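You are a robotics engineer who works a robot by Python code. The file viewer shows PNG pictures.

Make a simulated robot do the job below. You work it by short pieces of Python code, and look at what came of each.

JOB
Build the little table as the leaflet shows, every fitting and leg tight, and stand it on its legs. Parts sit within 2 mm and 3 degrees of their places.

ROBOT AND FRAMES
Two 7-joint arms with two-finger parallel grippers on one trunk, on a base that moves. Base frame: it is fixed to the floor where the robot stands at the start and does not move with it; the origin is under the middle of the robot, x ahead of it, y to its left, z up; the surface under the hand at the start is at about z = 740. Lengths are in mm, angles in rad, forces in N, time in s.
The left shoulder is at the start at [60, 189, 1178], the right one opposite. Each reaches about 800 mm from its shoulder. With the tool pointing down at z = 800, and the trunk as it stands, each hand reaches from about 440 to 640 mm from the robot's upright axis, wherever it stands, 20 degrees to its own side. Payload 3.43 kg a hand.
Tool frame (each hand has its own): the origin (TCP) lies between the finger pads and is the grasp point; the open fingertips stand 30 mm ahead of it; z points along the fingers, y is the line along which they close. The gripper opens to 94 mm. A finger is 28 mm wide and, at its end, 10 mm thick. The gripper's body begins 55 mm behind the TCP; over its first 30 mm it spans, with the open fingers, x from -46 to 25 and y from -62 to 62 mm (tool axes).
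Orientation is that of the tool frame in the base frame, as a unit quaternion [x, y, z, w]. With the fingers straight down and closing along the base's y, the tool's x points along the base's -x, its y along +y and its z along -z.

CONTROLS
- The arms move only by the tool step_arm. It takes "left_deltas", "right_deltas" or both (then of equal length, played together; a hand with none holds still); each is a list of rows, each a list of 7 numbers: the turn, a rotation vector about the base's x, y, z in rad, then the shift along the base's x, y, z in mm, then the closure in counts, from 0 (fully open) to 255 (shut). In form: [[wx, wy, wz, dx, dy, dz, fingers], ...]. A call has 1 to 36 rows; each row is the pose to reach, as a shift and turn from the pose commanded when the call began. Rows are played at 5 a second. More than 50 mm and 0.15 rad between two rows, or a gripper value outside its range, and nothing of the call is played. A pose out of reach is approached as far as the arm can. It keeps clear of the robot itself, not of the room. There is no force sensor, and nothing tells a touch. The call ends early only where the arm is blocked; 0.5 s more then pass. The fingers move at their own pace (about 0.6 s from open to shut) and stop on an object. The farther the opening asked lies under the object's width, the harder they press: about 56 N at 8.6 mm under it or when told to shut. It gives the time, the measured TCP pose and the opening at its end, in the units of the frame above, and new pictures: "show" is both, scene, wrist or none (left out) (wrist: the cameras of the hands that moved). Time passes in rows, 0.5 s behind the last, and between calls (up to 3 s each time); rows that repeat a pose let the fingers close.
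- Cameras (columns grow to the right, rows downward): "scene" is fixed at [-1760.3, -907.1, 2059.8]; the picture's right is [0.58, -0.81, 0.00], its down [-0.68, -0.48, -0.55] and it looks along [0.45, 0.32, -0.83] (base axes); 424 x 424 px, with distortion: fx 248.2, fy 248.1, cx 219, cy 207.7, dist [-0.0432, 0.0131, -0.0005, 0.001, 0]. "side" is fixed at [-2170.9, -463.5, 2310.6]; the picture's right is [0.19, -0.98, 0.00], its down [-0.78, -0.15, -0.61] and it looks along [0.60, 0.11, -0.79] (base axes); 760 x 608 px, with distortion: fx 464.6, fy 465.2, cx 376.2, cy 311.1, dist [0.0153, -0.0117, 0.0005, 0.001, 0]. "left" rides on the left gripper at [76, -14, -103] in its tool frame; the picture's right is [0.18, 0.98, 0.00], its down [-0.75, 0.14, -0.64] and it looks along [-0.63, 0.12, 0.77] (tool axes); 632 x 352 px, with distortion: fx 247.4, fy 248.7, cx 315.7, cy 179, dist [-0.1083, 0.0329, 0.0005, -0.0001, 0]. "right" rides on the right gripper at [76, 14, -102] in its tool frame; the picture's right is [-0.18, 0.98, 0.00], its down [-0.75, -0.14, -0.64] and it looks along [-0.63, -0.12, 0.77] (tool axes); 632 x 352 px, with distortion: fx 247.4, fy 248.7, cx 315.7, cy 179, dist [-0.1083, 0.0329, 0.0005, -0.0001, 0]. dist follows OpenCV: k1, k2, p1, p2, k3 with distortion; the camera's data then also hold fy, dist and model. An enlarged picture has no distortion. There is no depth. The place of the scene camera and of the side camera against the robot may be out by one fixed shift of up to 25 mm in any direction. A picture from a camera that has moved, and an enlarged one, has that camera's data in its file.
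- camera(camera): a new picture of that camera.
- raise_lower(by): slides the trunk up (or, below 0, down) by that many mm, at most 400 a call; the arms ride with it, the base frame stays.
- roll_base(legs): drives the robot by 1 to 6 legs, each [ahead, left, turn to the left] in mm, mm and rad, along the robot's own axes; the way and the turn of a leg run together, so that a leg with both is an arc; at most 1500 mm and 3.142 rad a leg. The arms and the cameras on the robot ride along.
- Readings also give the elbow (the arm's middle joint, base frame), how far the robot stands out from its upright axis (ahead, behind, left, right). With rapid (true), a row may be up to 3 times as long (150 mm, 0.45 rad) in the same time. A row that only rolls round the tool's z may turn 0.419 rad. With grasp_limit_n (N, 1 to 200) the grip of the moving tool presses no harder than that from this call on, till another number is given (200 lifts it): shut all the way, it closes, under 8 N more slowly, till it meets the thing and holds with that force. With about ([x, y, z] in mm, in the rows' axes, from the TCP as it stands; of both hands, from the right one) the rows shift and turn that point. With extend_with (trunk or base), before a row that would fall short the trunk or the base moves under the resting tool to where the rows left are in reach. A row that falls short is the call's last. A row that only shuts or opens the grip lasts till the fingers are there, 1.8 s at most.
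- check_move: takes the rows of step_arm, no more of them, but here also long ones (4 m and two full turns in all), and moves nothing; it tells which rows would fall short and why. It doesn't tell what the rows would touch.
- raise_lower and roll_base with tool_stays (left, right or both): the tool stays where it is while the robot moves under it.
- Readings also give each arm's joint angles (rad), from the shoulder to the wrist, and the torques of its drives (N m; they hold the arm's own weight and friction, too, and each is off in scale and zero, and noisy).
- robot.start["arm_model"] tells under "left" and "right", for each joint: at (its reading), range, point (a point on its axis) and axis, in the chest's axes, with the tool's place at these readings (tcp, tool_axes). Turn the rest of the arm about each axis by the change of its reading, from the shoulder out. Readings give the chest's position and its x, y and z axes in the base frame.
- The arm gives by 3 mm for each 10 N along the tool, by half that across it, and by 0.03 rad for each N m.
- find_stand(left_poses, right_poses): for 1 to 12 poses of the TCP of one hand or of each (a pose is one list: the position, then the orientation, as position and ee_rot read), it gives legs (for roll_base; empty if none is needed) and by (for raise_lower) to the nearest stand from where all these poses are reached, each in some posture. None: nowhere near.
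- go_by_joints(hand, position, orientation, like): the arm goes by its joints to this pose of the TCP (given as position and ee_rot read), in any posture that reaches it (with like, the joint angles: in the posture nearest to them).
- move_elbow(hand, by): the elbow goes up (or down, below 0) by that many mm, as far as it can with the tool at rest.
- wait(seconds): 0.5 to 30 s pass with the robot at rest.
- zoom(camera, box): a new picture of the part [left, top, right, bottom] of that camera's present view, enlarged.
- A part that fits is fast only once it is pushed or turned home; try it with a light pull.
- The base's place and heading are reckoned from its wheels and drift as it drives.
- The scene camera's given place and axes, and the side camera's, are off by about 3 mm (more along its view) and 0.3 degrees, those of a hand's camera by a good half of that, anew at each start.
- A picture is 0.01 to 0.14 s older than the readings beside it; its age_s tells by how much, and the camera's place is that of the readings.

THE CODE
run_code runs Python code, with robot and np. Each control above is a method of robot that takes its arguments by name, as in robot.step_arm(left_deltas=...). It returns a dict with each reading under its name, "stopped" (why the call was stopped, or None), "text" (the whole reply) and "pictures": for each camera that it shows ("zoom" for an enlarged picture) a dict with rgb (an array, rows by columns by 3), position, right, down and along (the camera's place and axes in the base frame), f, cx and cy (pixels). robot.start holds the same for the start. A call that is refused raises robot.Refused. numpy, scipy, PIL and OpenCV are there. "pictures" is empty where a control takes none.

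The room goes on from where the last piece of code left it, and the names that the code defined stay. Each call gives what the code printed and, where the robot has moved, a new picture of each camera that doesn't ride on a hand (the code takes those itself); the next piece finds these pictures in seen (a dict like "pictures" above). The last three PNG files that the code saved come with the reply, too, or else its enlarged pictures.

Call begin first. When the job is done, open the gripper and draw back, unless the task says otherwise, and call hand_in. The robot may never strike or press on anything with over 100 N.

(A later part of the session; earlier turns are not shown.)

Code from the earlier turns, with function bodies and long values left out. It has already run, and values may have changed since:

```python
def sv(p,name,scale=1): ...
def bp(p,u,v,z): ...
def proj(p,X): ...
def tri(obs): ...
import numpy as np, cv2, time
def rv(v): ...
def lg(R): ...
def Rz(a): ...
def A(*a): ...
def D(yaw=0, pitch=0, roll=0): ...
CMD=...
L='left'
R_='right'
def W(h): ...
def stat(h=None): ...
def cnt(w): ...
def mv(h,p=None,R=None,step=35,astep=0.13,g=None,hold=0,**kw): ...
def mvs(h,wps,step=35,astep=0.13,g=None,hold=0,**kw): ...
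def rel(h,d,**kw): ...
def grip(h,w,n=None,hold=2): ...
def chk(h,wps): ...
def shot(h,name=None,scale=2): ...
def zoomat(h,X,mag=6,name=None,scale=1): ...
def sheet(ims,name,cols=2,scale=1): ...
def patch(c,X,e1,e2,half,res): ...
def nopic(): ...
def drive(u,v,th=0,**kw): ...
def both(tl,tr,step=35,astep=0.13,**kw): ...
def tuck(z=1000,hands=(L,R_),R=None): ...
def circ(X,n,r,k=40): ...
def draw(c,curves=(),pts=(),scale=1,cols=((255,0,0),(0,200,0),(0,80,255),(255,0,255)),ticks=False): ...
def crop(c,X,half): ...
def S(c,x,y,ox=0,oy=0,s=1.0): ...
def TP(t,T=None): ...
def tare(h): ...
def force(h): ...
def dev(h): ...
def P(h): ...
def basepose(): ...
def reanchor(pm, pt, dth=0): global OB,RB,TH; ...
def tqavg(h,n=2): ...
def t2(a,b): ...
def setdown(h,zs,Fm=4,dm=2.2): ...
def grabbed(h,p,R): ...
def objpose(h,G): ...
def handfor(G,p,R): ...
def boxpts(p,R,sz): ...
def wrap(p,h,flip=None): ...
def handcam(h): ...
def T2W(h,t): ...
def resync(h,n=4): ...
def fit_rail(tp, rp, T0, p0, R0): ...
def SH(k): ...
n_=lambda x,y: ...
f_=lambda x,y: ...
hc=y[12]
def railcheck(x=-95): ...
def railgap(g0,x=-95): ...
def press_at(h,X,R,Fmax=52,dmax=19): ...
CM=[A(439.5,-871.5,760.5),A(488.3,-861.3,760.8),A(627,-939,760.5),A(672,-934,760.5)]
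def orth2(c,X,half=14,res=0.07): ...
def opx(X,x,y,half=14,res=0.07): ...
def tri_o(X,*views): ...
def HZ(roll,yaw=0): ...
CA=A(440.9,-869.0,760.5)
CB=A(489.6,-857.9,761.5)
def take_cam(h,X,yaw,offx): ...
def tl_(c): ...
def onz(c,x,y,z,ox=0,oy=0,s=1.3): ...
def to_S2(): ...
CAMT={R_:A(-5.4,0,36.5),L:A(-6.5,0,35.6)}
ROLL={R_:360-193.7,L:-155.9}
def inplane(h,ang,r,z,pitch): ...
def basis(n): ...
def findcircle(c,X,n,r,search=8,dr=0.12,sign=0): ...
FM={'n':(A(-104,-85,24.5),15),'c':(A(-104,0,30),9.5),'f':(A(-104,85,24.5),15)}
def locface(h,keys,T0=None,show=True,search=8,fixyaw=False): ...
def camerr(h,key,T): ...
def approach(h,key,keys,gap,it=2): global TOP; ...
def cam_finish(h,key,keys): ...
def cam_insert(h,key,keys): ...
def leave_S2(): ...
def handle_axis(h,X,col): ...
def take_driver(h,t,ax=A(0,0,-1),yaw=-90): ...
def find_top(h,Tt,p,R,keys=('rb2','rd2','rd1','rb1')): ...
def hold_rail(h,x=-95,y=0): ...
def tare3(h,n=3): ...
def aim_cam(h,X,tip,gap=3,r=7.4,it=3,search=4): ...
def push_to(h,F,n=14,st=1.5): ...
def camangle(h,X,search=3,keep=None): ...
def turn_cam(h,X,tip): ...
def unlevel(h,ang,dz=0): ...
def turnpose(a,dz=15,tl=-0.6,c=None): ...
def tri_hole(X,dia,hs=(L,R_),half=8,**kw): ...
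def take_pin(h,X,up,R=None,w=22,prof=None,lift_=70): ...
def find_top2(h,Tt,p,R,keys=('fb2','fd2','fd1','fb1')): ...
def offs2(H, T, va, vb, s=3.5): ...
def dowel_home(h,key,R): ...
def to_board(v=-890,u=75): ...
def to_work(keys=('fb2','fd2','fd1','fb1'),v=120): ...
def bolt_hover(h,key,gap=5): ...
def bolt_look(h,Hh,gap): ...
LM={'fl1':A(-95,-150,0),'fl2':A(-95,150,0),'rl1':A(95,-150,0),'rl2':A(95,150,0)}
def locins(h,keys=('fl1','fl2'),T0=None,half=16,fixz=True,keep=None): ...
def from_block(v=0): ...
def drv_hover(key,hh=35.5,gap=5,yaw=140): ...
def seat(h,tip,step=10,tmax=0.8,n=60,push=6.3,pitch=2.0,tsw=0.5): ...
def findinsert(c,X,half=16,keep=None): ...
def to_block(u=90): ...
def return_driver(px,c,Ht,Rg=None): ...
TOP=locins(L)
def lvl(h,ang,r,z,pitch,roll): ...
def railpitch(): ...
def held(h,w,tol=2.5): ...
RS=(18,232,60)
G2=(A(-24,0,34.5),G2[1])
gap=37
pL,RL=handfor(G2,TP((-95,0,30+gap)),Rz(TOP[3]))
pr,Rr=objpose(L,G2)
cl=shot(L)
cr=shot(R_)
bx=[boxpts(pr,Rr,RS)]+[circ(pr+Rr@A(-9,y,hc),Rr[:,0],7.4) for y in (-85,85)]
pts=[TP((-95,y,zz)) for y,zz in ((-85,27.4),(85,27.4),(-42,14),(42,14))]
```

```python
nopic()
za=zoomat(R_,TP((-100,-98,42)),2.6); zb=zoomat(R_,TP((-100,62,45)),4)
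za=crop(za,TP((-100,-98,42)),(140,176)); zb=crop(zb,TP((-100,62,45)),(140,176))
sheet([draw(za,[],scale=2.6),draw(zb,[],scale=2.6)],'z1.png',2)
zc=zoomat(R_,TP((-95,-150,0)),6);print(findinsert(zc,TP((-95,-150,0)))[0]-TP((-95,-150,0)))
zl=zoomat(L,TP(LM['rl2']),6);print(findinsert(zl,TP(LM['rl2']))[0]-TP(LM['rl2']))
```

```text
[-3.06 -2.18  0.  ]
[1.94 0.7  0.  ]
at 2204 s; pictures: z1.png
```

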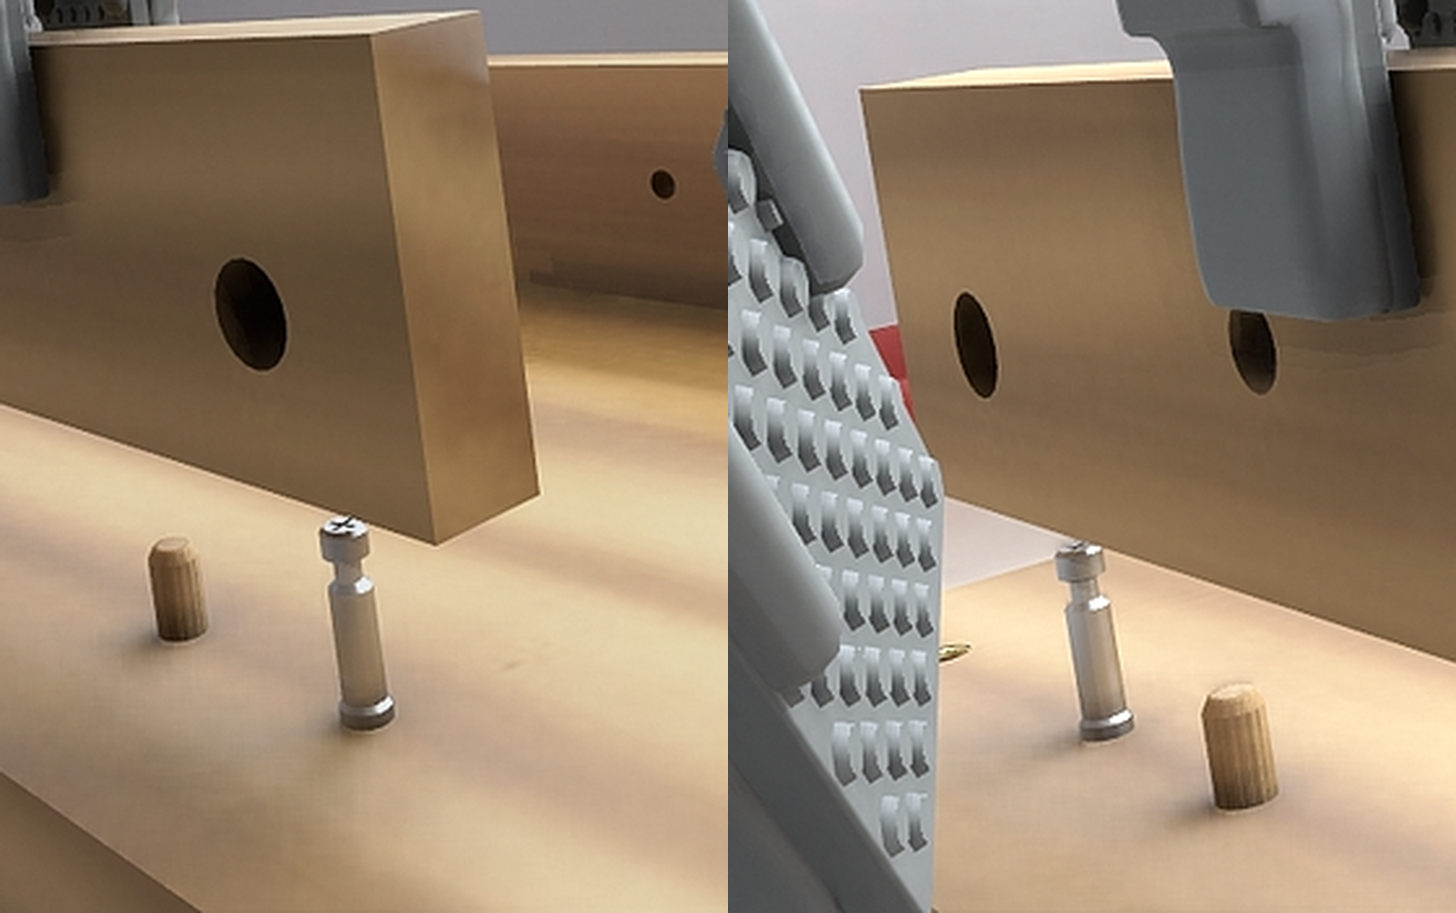

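```python
nopic()
s=2.6
fi=findinsert(zc,TP((-95,-150,0)))[0]
tp=[(S(za,343,524,s=s),(-95,-85,'hb')),(S(za,368,717,s=s),(-95,-85,0)),(S(za,172,545,s=s),(-95,-42,14)),(S(za,183,629,s=s),(-95,-42,0)),
    (S(zb,350,547,s=s),(-95,85,'hb')),(S(zb,380,731,s=s),(-95,85,0)),(S(zb,503,690,s=s),(-95,42,14)),(S(zb,518,797,s=s),(-95,42,0)),((zc,*proj(zc,fi)),(-95,-150,0))]
rp=[(S(za,371,36,s=s),(-9,'-L','H')),(S(za,476,11,s=s),(9,'-L','H')),(S(za,437,546,s=s),(-9,'-L','-H')),(S(za,541,493,s=s),(9,'-L','-H')),
    (S(za,251,314,s=s),(-9,-85,'hc')),(S(zb,248,345,s=s),(-9,85,'hc')),(S(zb,132,89,s=s),(-9,'L','H')),(S(zb,525,347,s=s),(-9,0,0))]
pe,Re,y=fit_rail(tp,rp,TOP,pr,Rr); print(TOP)
```

```text
res [-0.1  0.  -0.  -0.8 -0.2 -0.7  0.3 -0.1 -0.2 -0.2 -0.2  0.3 -0.1  0.6  0.5  0.1 -0.   0.2 -0.5 -0.5  1.4  0.2 -0.3 -0.3 -0.7  0.4 -0.2 -0.   0.1  0.1 -0.3
  0.2  0.4 -0.  -0.5 -0.6 -0.5  0.1  0.1]
top [550.42 360.93 769.15  -0.4 ] hb 26.99 dims [114.99  -5.92  30.1 ]
rail in top [-94.79   2.21  63.86] rot [-0.12 -0.13 -0.06]
[551.5  361.6  770.9   -0.41]
at 2204 s; pictures: none, as the robot has not moved
```

```python
nopic()
TRt=y[:4].copy();hc=-5.9
M=Rz(TOP[3]); dR=rv(-lg(M@Re@M.T))
cp=pr.copy()
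mv(L,cp+dR@(CMD[L][0]-cp)+M@A(-95-pe[0],-pe[1],-4),dR@CMD[L][1],step=3,hold=2)
gap=pe[2]-30-4; print(gap,railgap(gap)); tare3(L)
for i in range(14):
    rel(L,(0,0,-2),step=2,hold=1,dev=25);gap-=2;F=force(L);g_=railgap(gap+max(0,dev(L)[2]));print(round(gap,1),F,dev(L),g_)
    if -F[2]>12: break
sheet([zoomat(R_,TP((-100,-40,30)),2.2)],'z1.png',1,2)
```

```text
29.858324738181402 [array([ 0. , 30.4]), array([ 0.2, 30.1])]
27.9 [ 0.28 -0.96  0.67] [-0.23  0.4  -0.45] [array([-0.5, 28.6]), array([-0.5, 28.5])]
25.9 [-0.41 -0.66 -0.23] [ 0.6  -0.61 -0.25] [array([-1.2, 26.6]), array([-1.9, 26.3])]
23.9 [ 1.48 -0.81 -1.59] [-1.3  -0.07  0.35] [array([-0.5, 24.8]), array([-0.4, 24.9])]
21.9 [ 1.34 -0.96 -1.46] [-1.03 -0.5  -0.35] [array([-1.5, 22.6]), array([-0.4, 22.5])]
19.9 [ 1.16 -0.98 -1.01] [-0.88 -0.08 -0.45] [array([-1.3, 20.7]), array([-0.1, 20.8])]
17.9 [ 1.51 -0.29 -1.78] [ 0.36 -1.52 -0.15] [array([-0.9, 18.5]), array([ 0.5, 18.4])]
15.9 [ 0.07 -1.02  0.4 ] [-0.6  -0.22 -1.15] [array([-1.3, 17.1]), array([-0.1, 17.1])]
13.9 [ 1.62 -0.31 -0.9 ] [-1.07  0.56 -0.05] [array([-1.3, 14.7]), array([-0.3, 14.8])]
11.9 [ 1.56 -1.19 -1.05] [-0.86  0.49  1.05] [array([-1.3, 13.3]), array([-0.2, 13.3])]
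9.9 [-0.45 -0.33 -0.89] [-0.31 -0.23  0.15] [array([-1.1, 11.3]), array([ 0.3, 11.1])]
7.9 [ 0.66 -0.7  -6.79] [-0.25 -0.3   1.75] [array([-1.6, 10.9]), array([-0.9, 11. ])]
5.9 [ 2.01 -1.84 -9.01] [-0.53 -0.44  3.65] [array([-1.9, 10.4]), array([-1.4, 10.7])]
3.9 [  1.48  -2.26 -13.14] [-0.47 -0.93  4.25] [array([-2.2,  9.5]), array([-2.2, 10.1])]
at 2214 s; pictures: scene, side, z1.png
```

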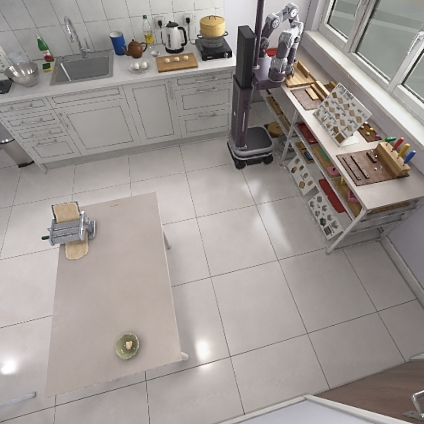

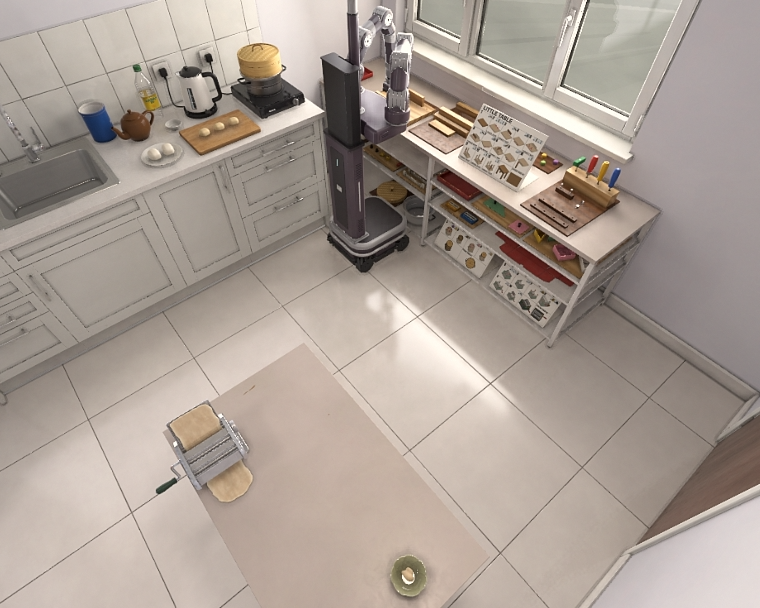

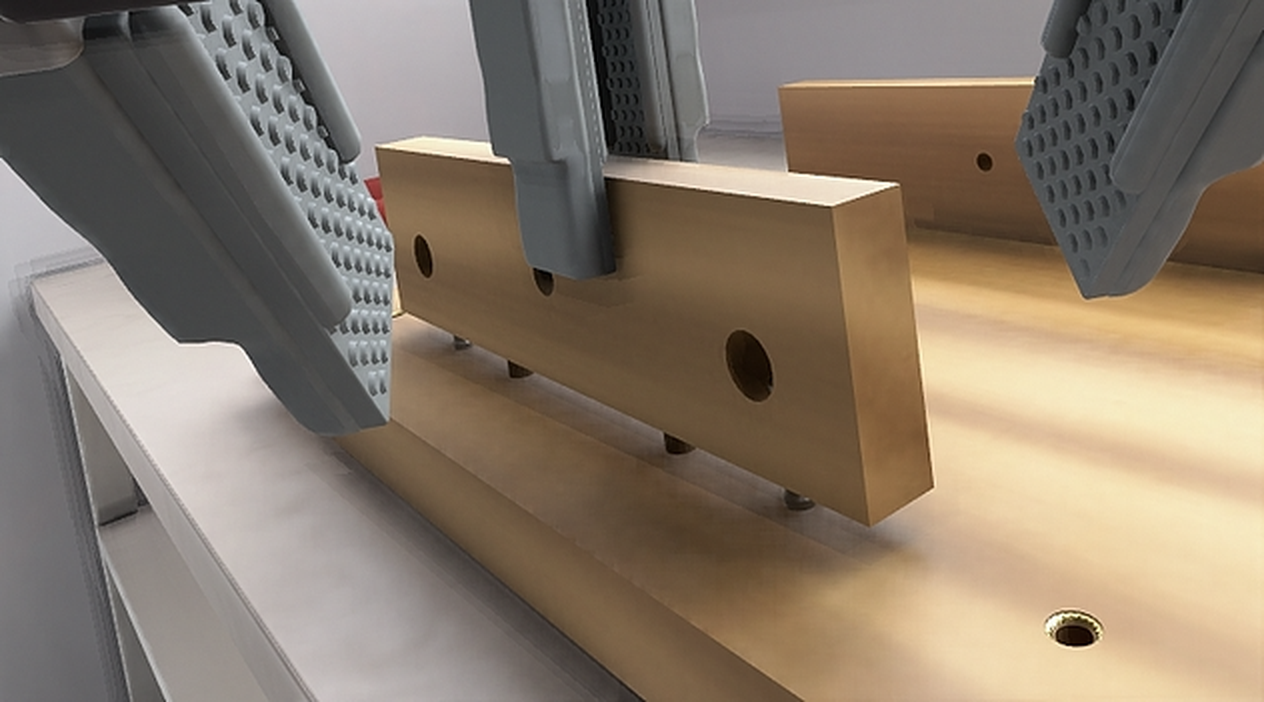

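```python
nopic()
for i in range(10):
    r=rel(L,(0,0,-2.5),step=2.5,hold=1,dev=25,soft=True);F=force(L);print(F,dev(L),railgap(8))
    if -F[2]>46 or dev(L)[2]>14.5 or r['stopped']: break
if not r['stopped']: rel(L,(0,0,dev(L)[2]-1),step=5,hold=1,dev=25)
grip(L,40,hold=3); rel(L,(0,0,45),step=10,hold=1)
if r['stopped']: resync(L)
grip(L,0,hold=3); print(railgap(5))
sheet([zoomat(R_,TP((-100,-40,30)),2.2)],'z1.png',1,2)
```

```text
[  4.29  -2.78 -20.14] [-1.46 -0.63  7.75] [array([-2.5,  8.8]), array([-2.6,  9.3])]
[  2.96  -2.33 -22.06] [-0.82 -0.57  8.55] [array([-2.8,  8. ]), array([-3.3,  8.4])]
[  4.79  -2.09 -29.03] [-0.25 -0.59  8.95] [array([-3.1,  7. ]), array([-3.7,  7.5])]
[  2.97  -1.36 -31.46] [-0.8   0.42 11.55] [array([-2.9,  6.3]), array([-3.7,  6.7])]
[  4.44  -1.45 -40.57] [ 0.16 -1.02 13.55] [array([-3.1,  5.2]), array([-4.2,  5.6])]
[  5.36  -3.28 -44.9 ] [-0.75 -0.5  14.85] [array([-3.3,  4.4]), array([-4.9,  4.8])]
[array([-2.,  4.]), array([-0.8,  3.9])]
at 2222 s; pictures: scene, side, z1.png
```

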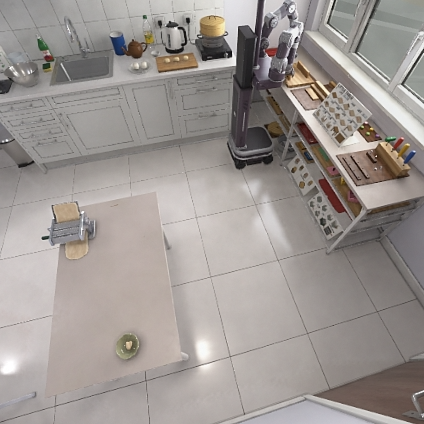

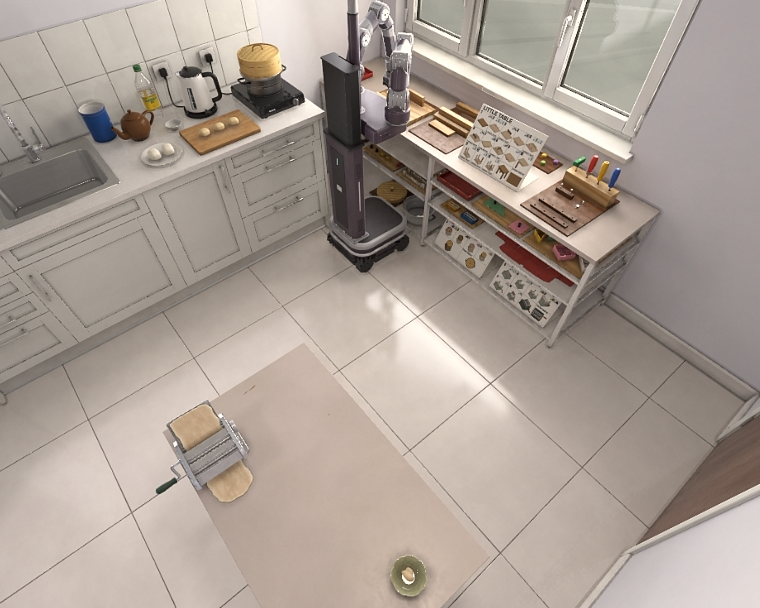

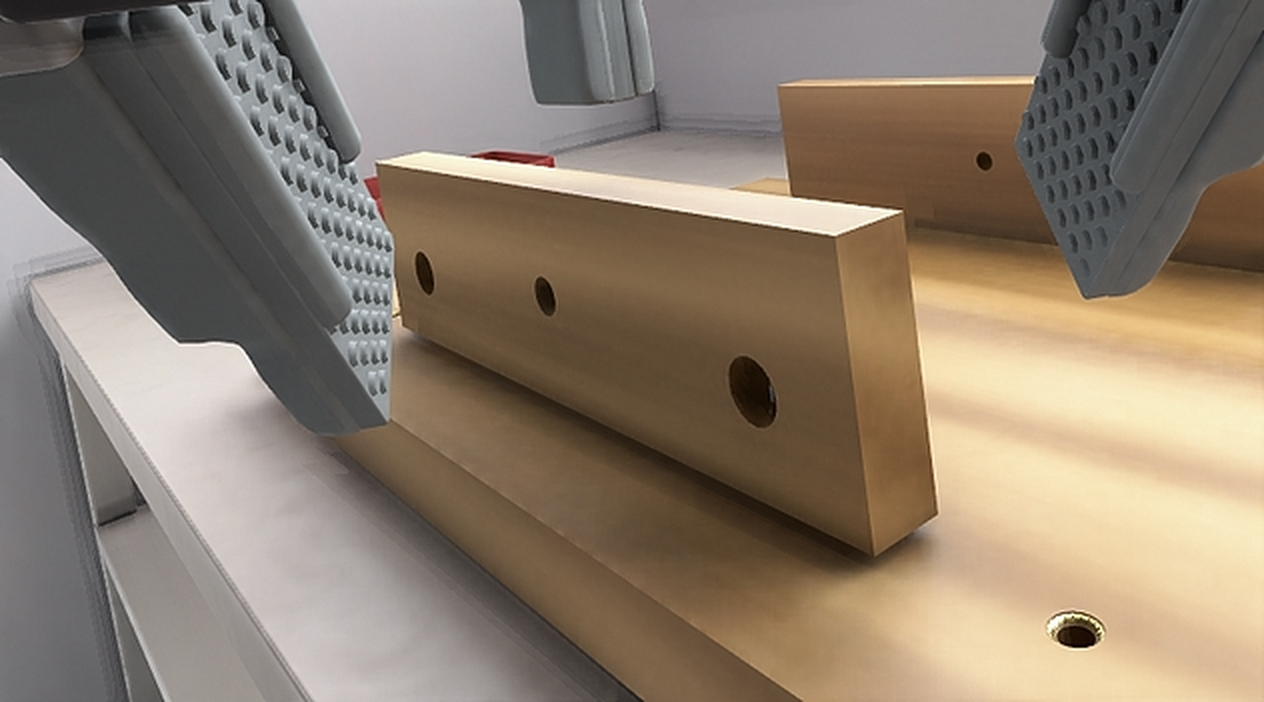

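```python
nopic()
Rp=D(90+TOP[3]); rel(R_,-CMD[R_][1][:,2]*35,step=12,hold=1)
for yy in (55,-50,0):
    press_at(L,TP((-95,yy,61)),Rp,Fmax=52,dmax=18); print(railgap(1))
sheet([zoomat(R_,TP((-100,-40,30)),2.6)],'z1.png',1,2)
```

```text
STOPPED/DEVIATED: stopped in row 2 (left hand): the arm was blocked; the commanded pose is now the measured one
left p [460.17 418.85 862.1 ] err [ 3.27  1.57 21.2 ] rerr [-0.36  0.03  0.28] w 0.0 q [0.35 0.48 0.48 1.91 0.02 0.27 1.2 ]
6N/4.0/z4.0 15N/6.7/z3.7 25N/9.5/z3.5 30N/11.9/z2.9 38N/14.7/z2.7 44N/16.0/z1.0 51N/17.8/z-0.2 2N/0.0/z0.2
resync left [ 0.05 -0.12 -1.95] [-0.06 -0.13 -0.23]
[array([-2.1,  3. ]), array([-1.9,  1. ])]
3N/0.5/z0.5 9N/3.3/z0.3 26N/6.0/z-0.0 28N/8.9/z-0.1 37N/11.7/z-0.3 47N/14.5/z-0.5 53N/17.4/z-0.6
[array([-1.7,  1.2]), array([-1.1,  1. ])]
-2N/-0.4/z-0.4 9N/2.5/z-0.5 18N/5.4/z-0.6 26N/8.4/z-0.6 33N/11.3/z-0.7 41N/14.3/z-0.7 58N/17.2/z-0.8
[array([-2.2,  1.4]), array([-1.9,  0.4])]
at 2246 s; pictures: scene, side, z1.png
```

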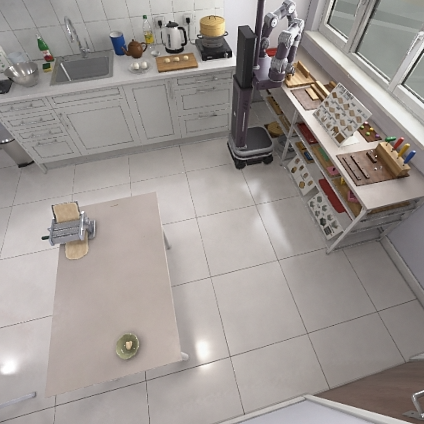

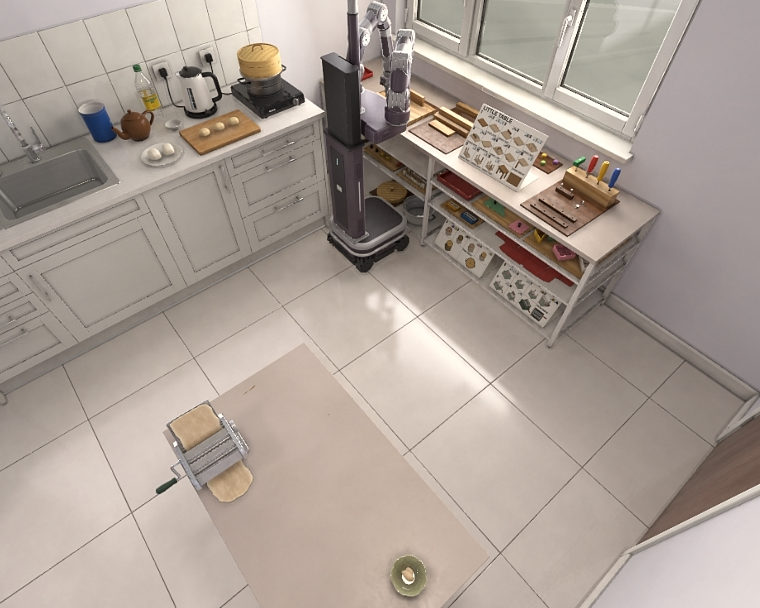

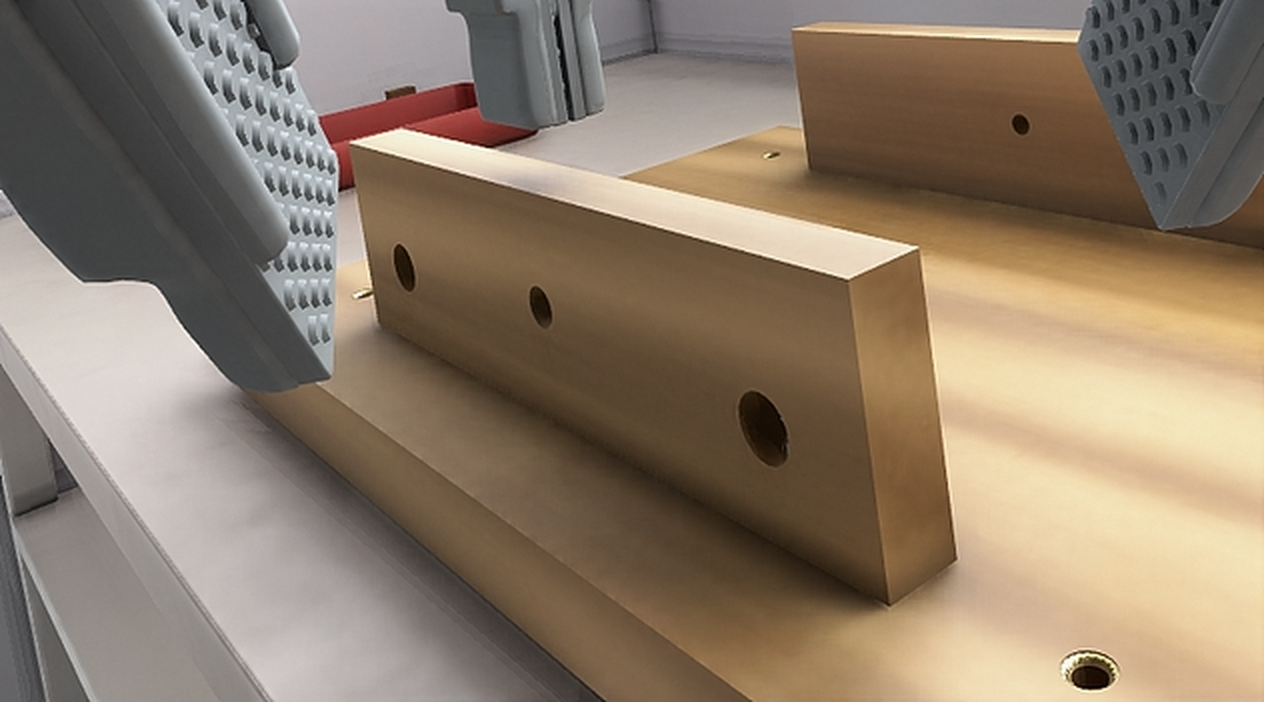

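```python
nopic()
press_at(L,TP((-95,62,61)),Rp,Fmax=48,dmax=15)
rel(L,(0,40,50))
z1=zoomat(R_,TP((-98,-112,3)),6);z2=zoomat(R_,TP((-104,95,3)),6)
sheet([z1,z2],'z1.png',1,1.8)
```

```text
-0N/-0.0/z-0.0 8N/2.9/z-0.1 17N/5.9/z-0.1 28N/8.7/z-0.3 36N/11.5/z-0.5 41N/15.2/z0.2
at 2252 s; pictures: scene, side, z1.png
```

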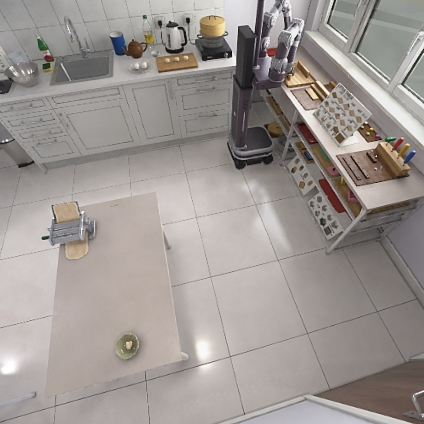

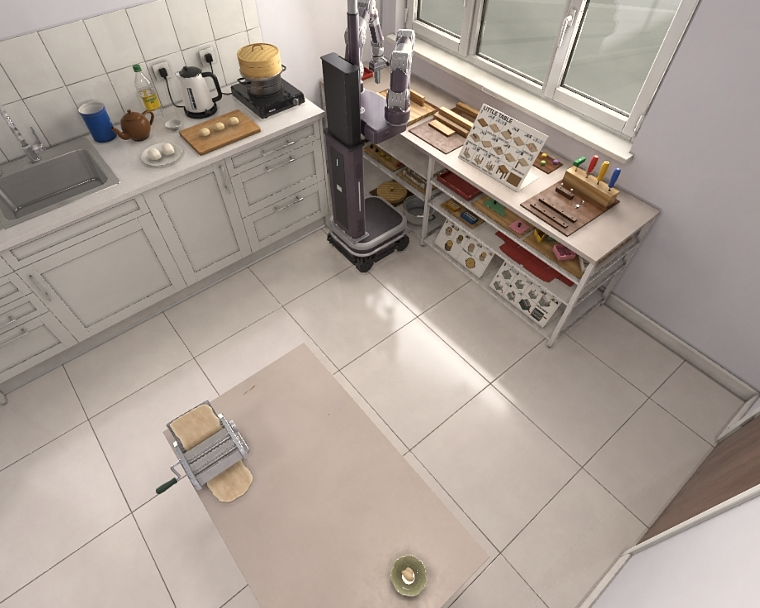

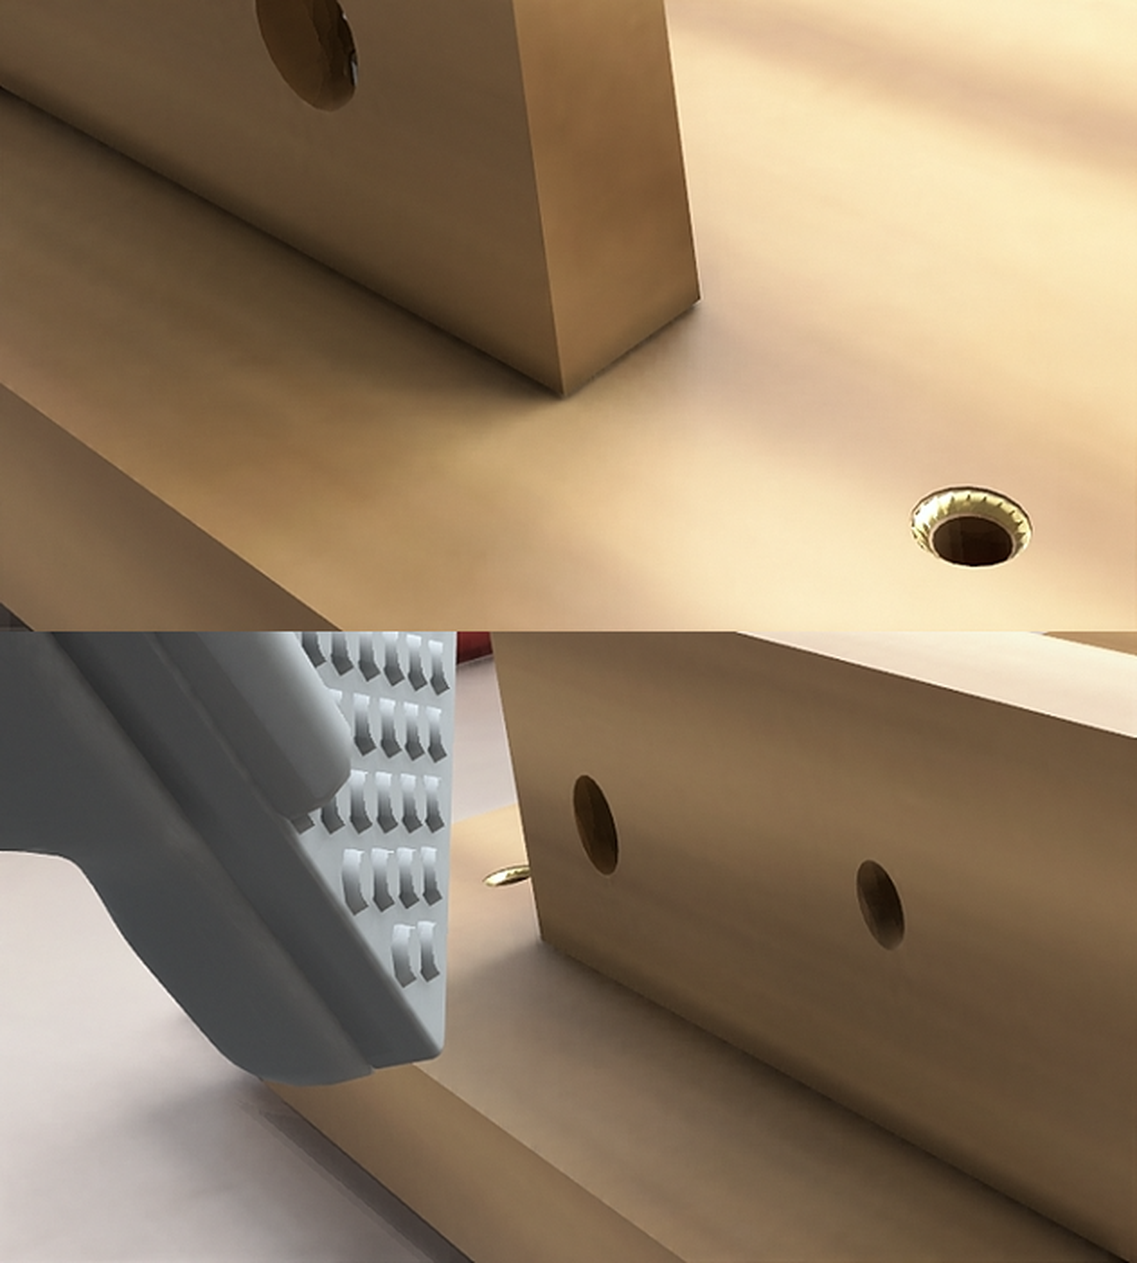

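```python
nopic()
print('CAMT',CAMT,'ROLL',ROLL,'CM',CM,'CA',CA,'CB',CB,FM)
mv(R_,A(400,60,930),D(20,10)); mv(L,A(470,360,930),D(0),g=cnt(60),hold=2); T=locins(L); TOPk=A(T[0],T[1],770.9,T[3]);TOP=TOPk.copy()
to_board(v=-960,u=85)
both([(A(600,-830,900),D(0))],[(A(600,-1040,900),D(0))]); grip(L,40);grip(R_,40)
cl=shot(L);cr=shot(R_)
pts=[A(628,-937,760.5),A(673,-932,760.5)]
sheet([draw(cl,[],pts,scale=2),draw(cr,[],pts,scale=2)],'z1.png',1)
```

```text
CAMT {'right': array([-5.4,  0. , 36.5]), 'left': array([-6.5,  0. , 35.6])} ROLL {'right': 166.3, 'left': -155.9} CM [array([ 439.5, -871.5,  760.5]), array([ 488.3, -861.3,  760.8]), array([ 627. , -939. ,  760.5]), array([ 672. , -934. ,  760.5])] CA [ 440.9 -869.   760.5] CB [ 489.6 -857.9  761.5] {'n': (array([-104.9,  -85. ,   24.5]), 14.7), 'c': (array([-104. ,    0. ,   30.4]), 10.8), 'f': (array([-104.9,   85. ,   24.5]), 14.7)}
locins ['fl1', 'fl2'] [550.98 360.78 770.9   -0.17] res 1.89
at 2275 s; pictures: scene, side, z1.png
```

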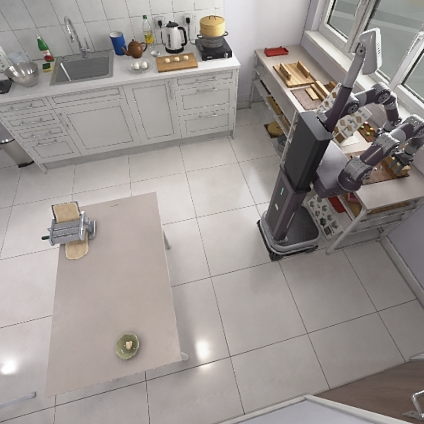

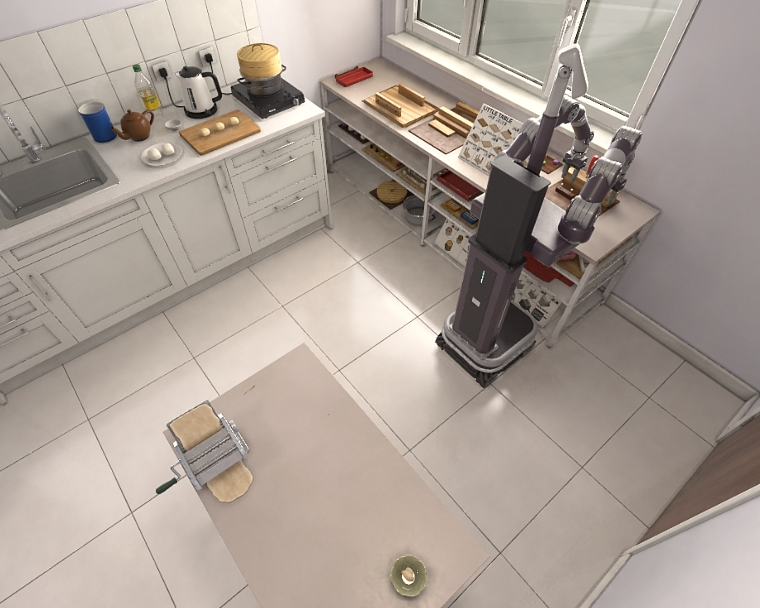

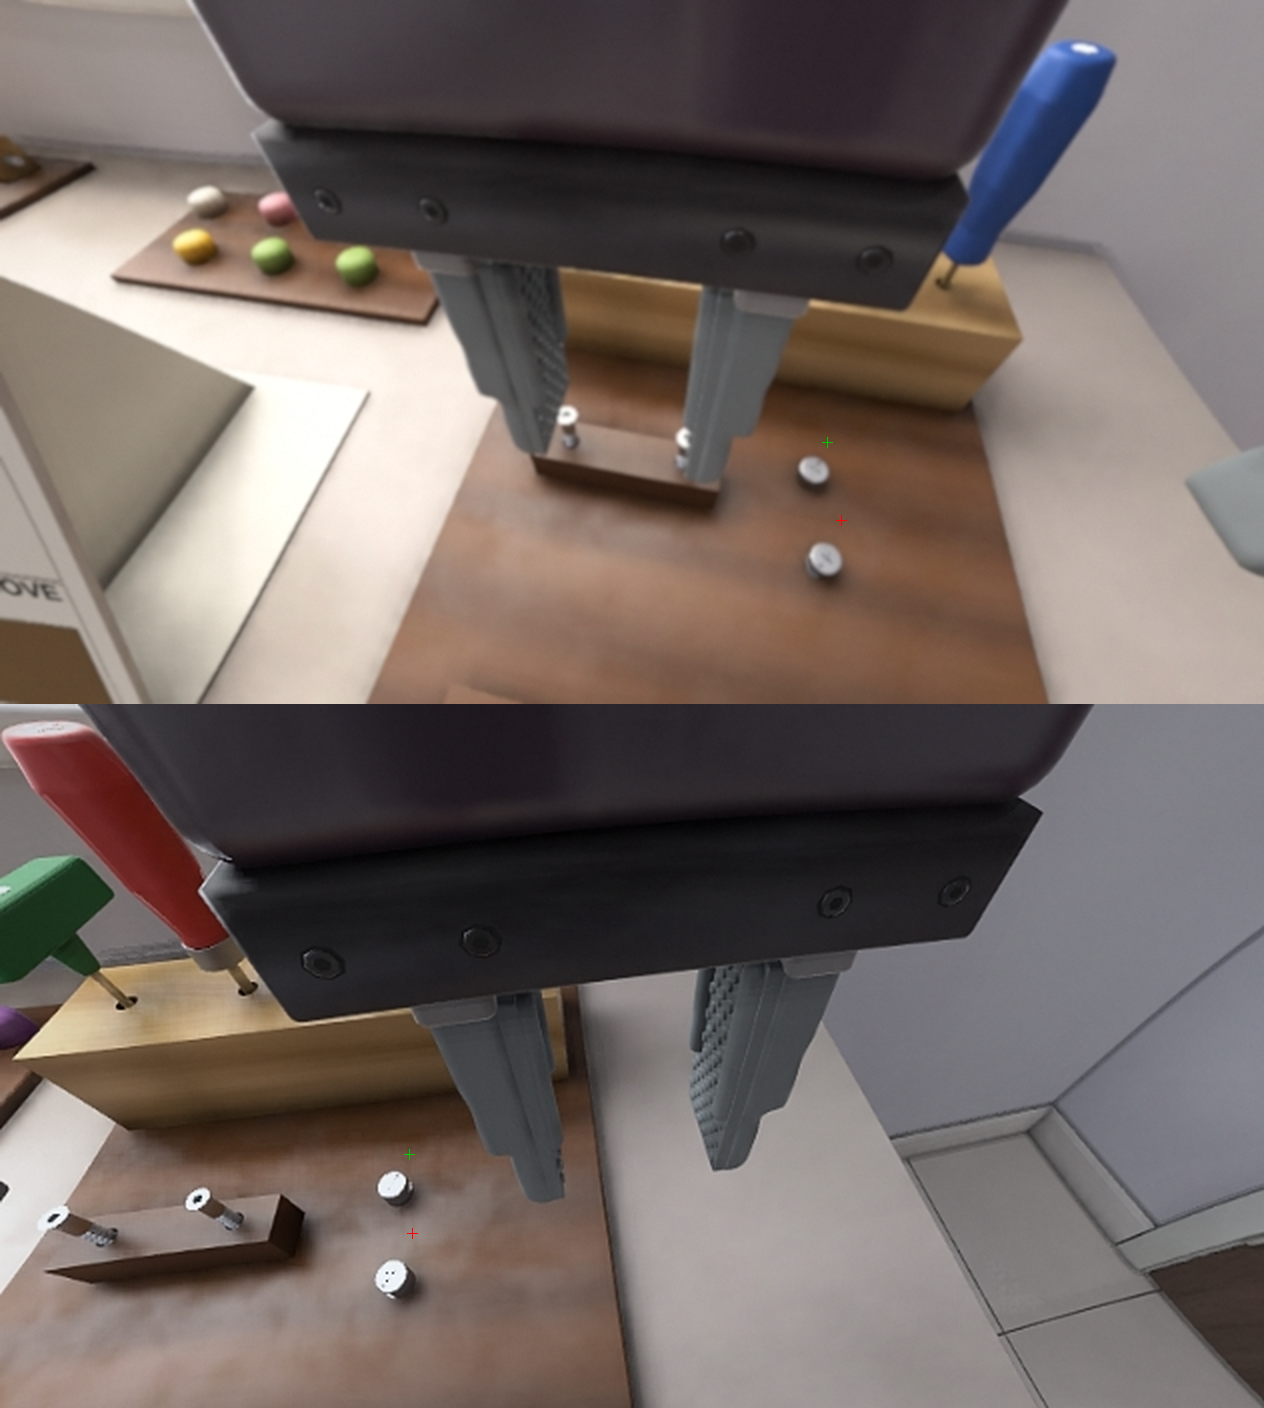

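```python
nopic()
resync(L);resync(R_)
g=[bp(cl,826/2,559/2,760.5),bp(cl,814/2,470/2,760.5)];CM2=[];ims=[]
for X in g:
    ob=[]
    for h in (L,R_):
        z=zoomat(h,X,6);Y,d,q=findcircle(z,X,(0,0,1),7.2,5,dr=0.05);ob.append((z,*proj(z,Y)));print(h,Y,d,q)
        ims.append(patch(z,Y,A(0,-1,0),A(-1,0,0),10,0.05)[0])
    Y,res=tri(ob);print(Y,res);CM2.append(Y)
sheet(ims,'z1.png',4,0.9)
```

```text
resync left [ 1.13 -0.5   0.15] [-0.01  0.03 -0.08]
resync right [-0.44  0.17 -1.37] [-0.26  0.02  0.03]
left [ 610.28 -928.98  760.5 ] 14.794599518975883 0.9899756867170438
right [ 609.09 -928.25  760.5 ] 13.891023551105182 0.9089695474883583
[ 609.33 -928.59  761.52] [0.55, 0.55]
left [ 657.68 -924.85  760.5 ] 14.873142745136644 0.9675197888886033
right [ 656.02 -924.22  760.5 ] 14.562205269040623 0.9886456686280007
[ 656.35 -924.46  761.43] [0.72, 0.72]
at 2280 s; pictures: scene, side, z1.png
```

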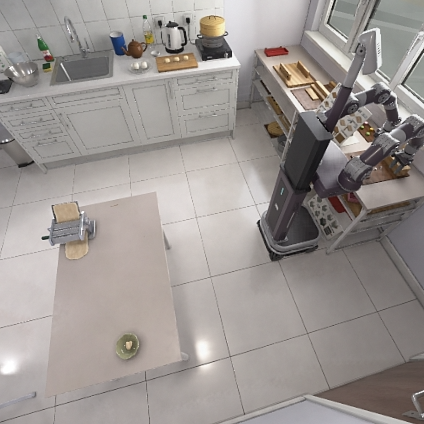

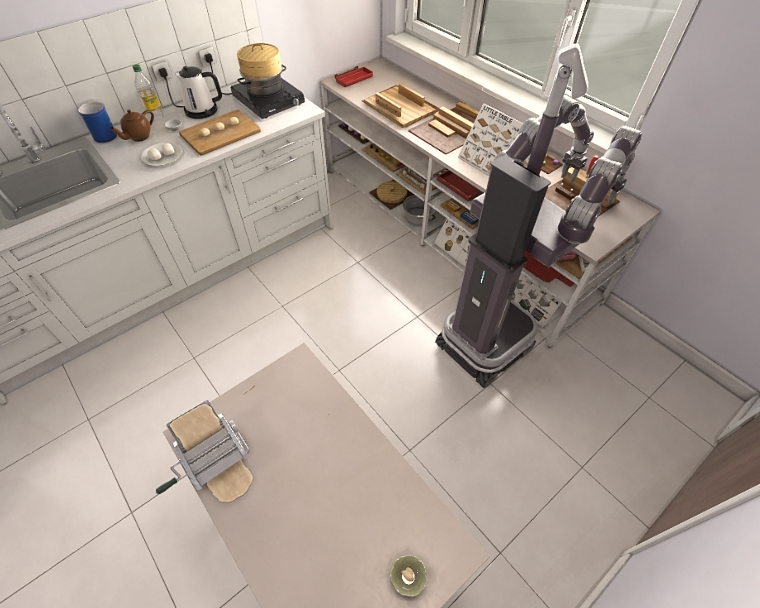

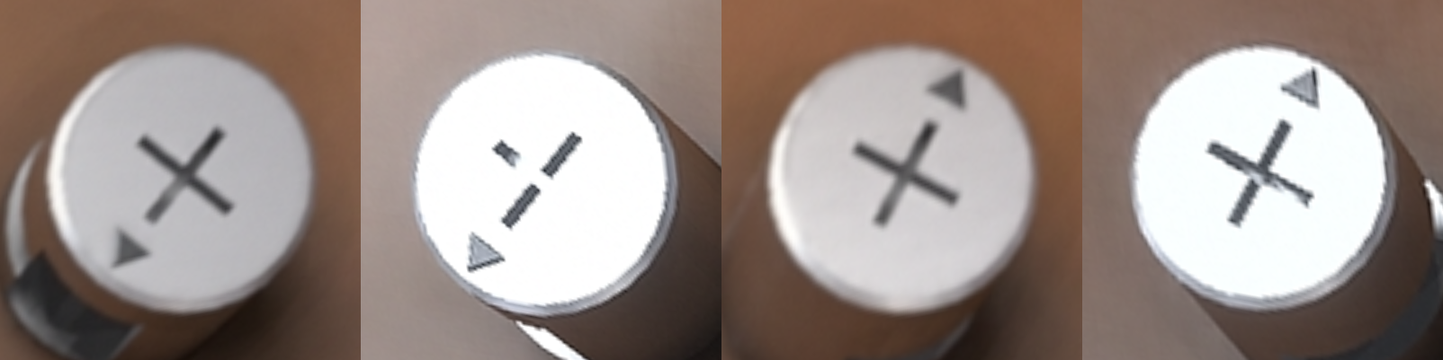

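```python
nopic()
def take_cam2(h,X,yaw,via):
    R=D(yaw);p=X+A(0,0,24.5)
    mv(h,via,R,g=cnt(26));mv(h,p+A(0,0,45),R,step=20,hold=1);mv(h,p+A(0,0,14),R,step=10,hold=2)
    z=zoomat(h,X,6);Y,d,q=findcircle(z,X,(0,0,1),7.3,4,dr=0.04);print('cam',Y-X,d,q)
    if q>0.6 and np.linalg.norm(Y-X)<4: p=Y+A(0,0,24.5);X=Y
    tare(h);mv(h,p,R,step=4,hold=2);print(dev(h),force(h))
    z=tl_(zoomat(h,X,6));Y,d,q=findcircle(z,A(0,0,24.5),(0,0,1),7.3,4,dr=0.04);print('in hand',Y,d,q)
    im=patch(z,Y,A(1,0,0),A(0,1,0),10,0.05)[0]
    print(grip(h,0,hold=5),dev(h),force(h));mvs(h,[(p+A(0,0,12),None,5),(p+A(0,0,70),None,20)],hold=1);print(W(h))
    CAMT[h]=A(Y[0],0,36.3);return im
mv(R_,A(520,-1120,930),D(0))
iL=take_cam2(L,A(657,-924.7,761.3),-48,A(600,-880,900))
mvs(L,[(A(560,-830,920),None),(A(440,-760,940),D(0))])
iR=take_cam2(R_,A(609.3,-928.4,761.3),157,A(520,-1020,910)) if False else None
sheet([iL],'z1.png',1); print(chk(R_,[(A(520,-1020,910),D(80)),(A(520,-1020,910),D(157)),(A(609,-928,830),D(157)),(A(609,-928,786),D(157))]))
```

```text
cam [0.11 1.8  0.  ] 15.01848147446303 1.1593838936560232
[-1.06  0.09  0.8 ] [ 0.   -0.14  0.05]
in hand [-1.82 -0.56 24.5 ] 14.932244587570526 1.1927825813134723
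12.7 [-1.   -0.12  0.8 ] [ 1.89 -0.47 -0.49]
12.7
every row is in reach
at 2293 s; pictures: scene, side, z1.png
```

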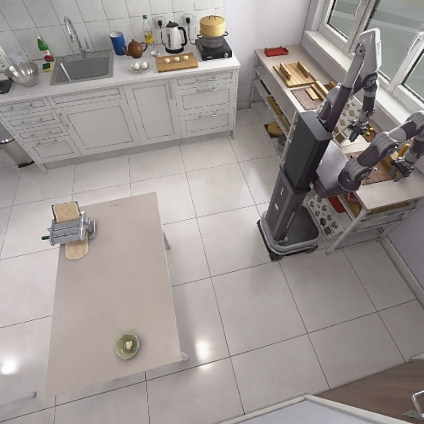

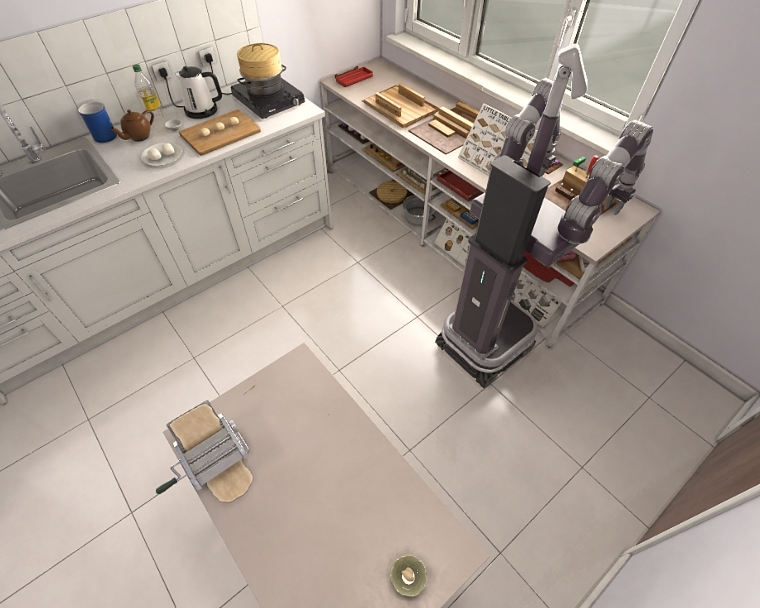

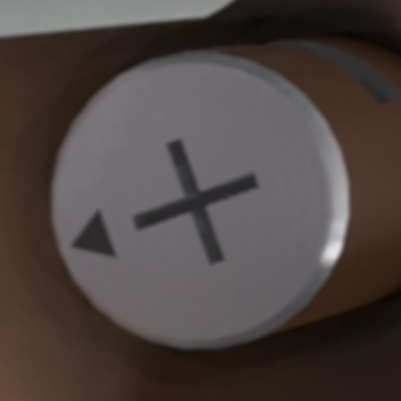

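```python
nopic()
ROLL[L]=-160.7
mv(R_,A(520,-1020,910),D(80))
iR=take_cam2(R_,A(609.3,-928.4,761.3),157,A(520,-1020,910))
mvs(R_,[(A(520,-1020,910),None),(A(500,-1050,920),D(80)),(A(450,-1100,940),D(0))])
zl=tl_(zoomat(L,T2W(L,(0,0,28)),6));zr=tl_(zoomat(R_,T2W(R_,(0,0,28)),6))
ims=[iR]+[draw(crop(z,(0,0,28),(100,100)),[circ(CAMT[h]-A(0,0,11.8),(0,0,1),7.3),circ(CAMT[h],(0,0,1),7.3)],scale=2) for z,h in ((zl,L),(zr,R_))]
sheet(ims,'z1.png',3);print(W(L),W(R_),CAMT)
```

```text
cam [ 1.13 -2.12  0.  ] 14.648564420310844 1.3078904648967051
[-0.25 -0.03  0.3 ] [0.71 0.46 0.84]
in hand [-0.62 -1.45 24.5 ] 14.746219939591407 1.292000885492843
12.4 [1.1  0.16 1.4 ] [ 2.54  1.42 -0.84]
12.4
12.7 12.4 {'right': array([-0.62,  0.  , 36.3 ]), 'left': array([-1.82,  0.  , 36.3 ])}
at 2313 s; pictures: scene, side, z1.png
```

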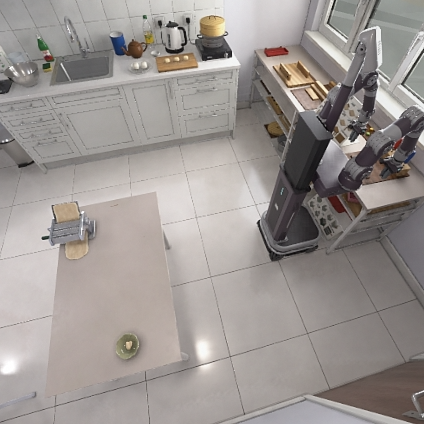

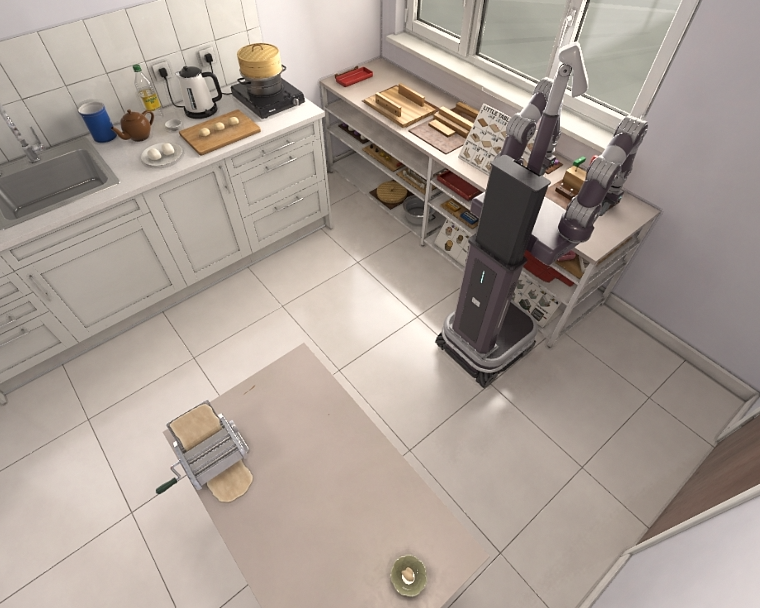

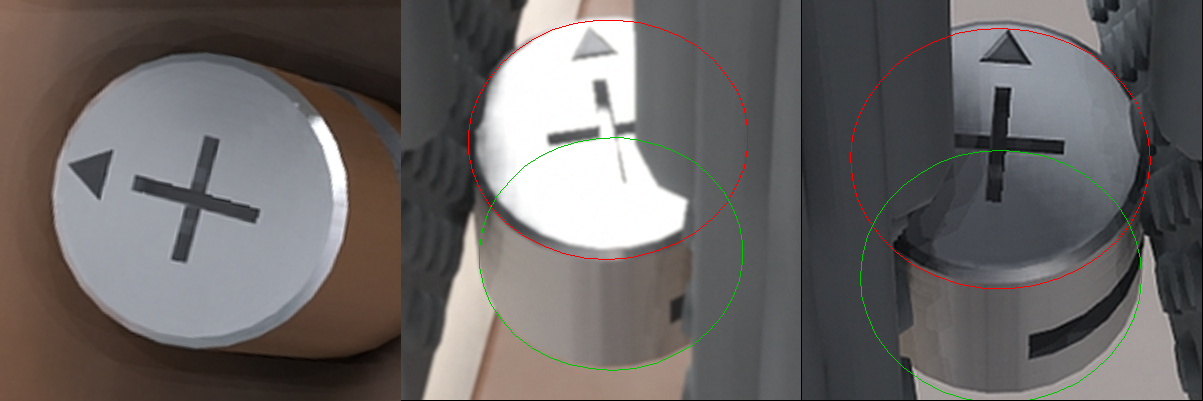

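```python
nopic()
CAMT[R_]=A(-0.9,0,35.9);CAMT[L]=A(-2.0,0,36.1);ROLL[R_]=164.3
sheet([patch(z,CAMT[h]-A(0,0,11.8),A(1,0,0),A(0,1,0),9,0.05)[0] for z,h in ((zl,L),(zr,R_))],'z2.png',2)
reanchor(CM2[0],A(627.5,-938,0))
tuck(1000); b=basepose(); drive(60,b[1],0); drive(60,50,0)
mv(L,A(470,350,930),D(0),hold=2); T=locins(L,T0=TOPk,half=30); reanchor(T,TOPk,T[3]-TOPk[3]); TOP=TOPk.copy()
tuck(1000); to_S2(); resync(L); resync(R_)
mv(R_,A(430,330,930),D(10),hold=2); T=locins(R_,T0=TOPk,half=22); stat(); sv(shot(R_),'z1.png',2)
```

```text
reanchor [18.17 -9.41] 0 base [  97.43 -966.95    0.  ]
locins: only []
Traceback (most recent call last):
  File "code212", line 6, in <module>
    mv(L,A(470,350,930),D(0),hold=2); T=locins(L,T0=TOPk,half=30); reanchor(T,TOPk,T[3]-TOPk[3]); TOP=TOPk.copy()
                                                                                   ~^^^
TypeError: 'NoneType' object is not subscriptable
at 2324 s; pictures: scene, side, z2.png
```

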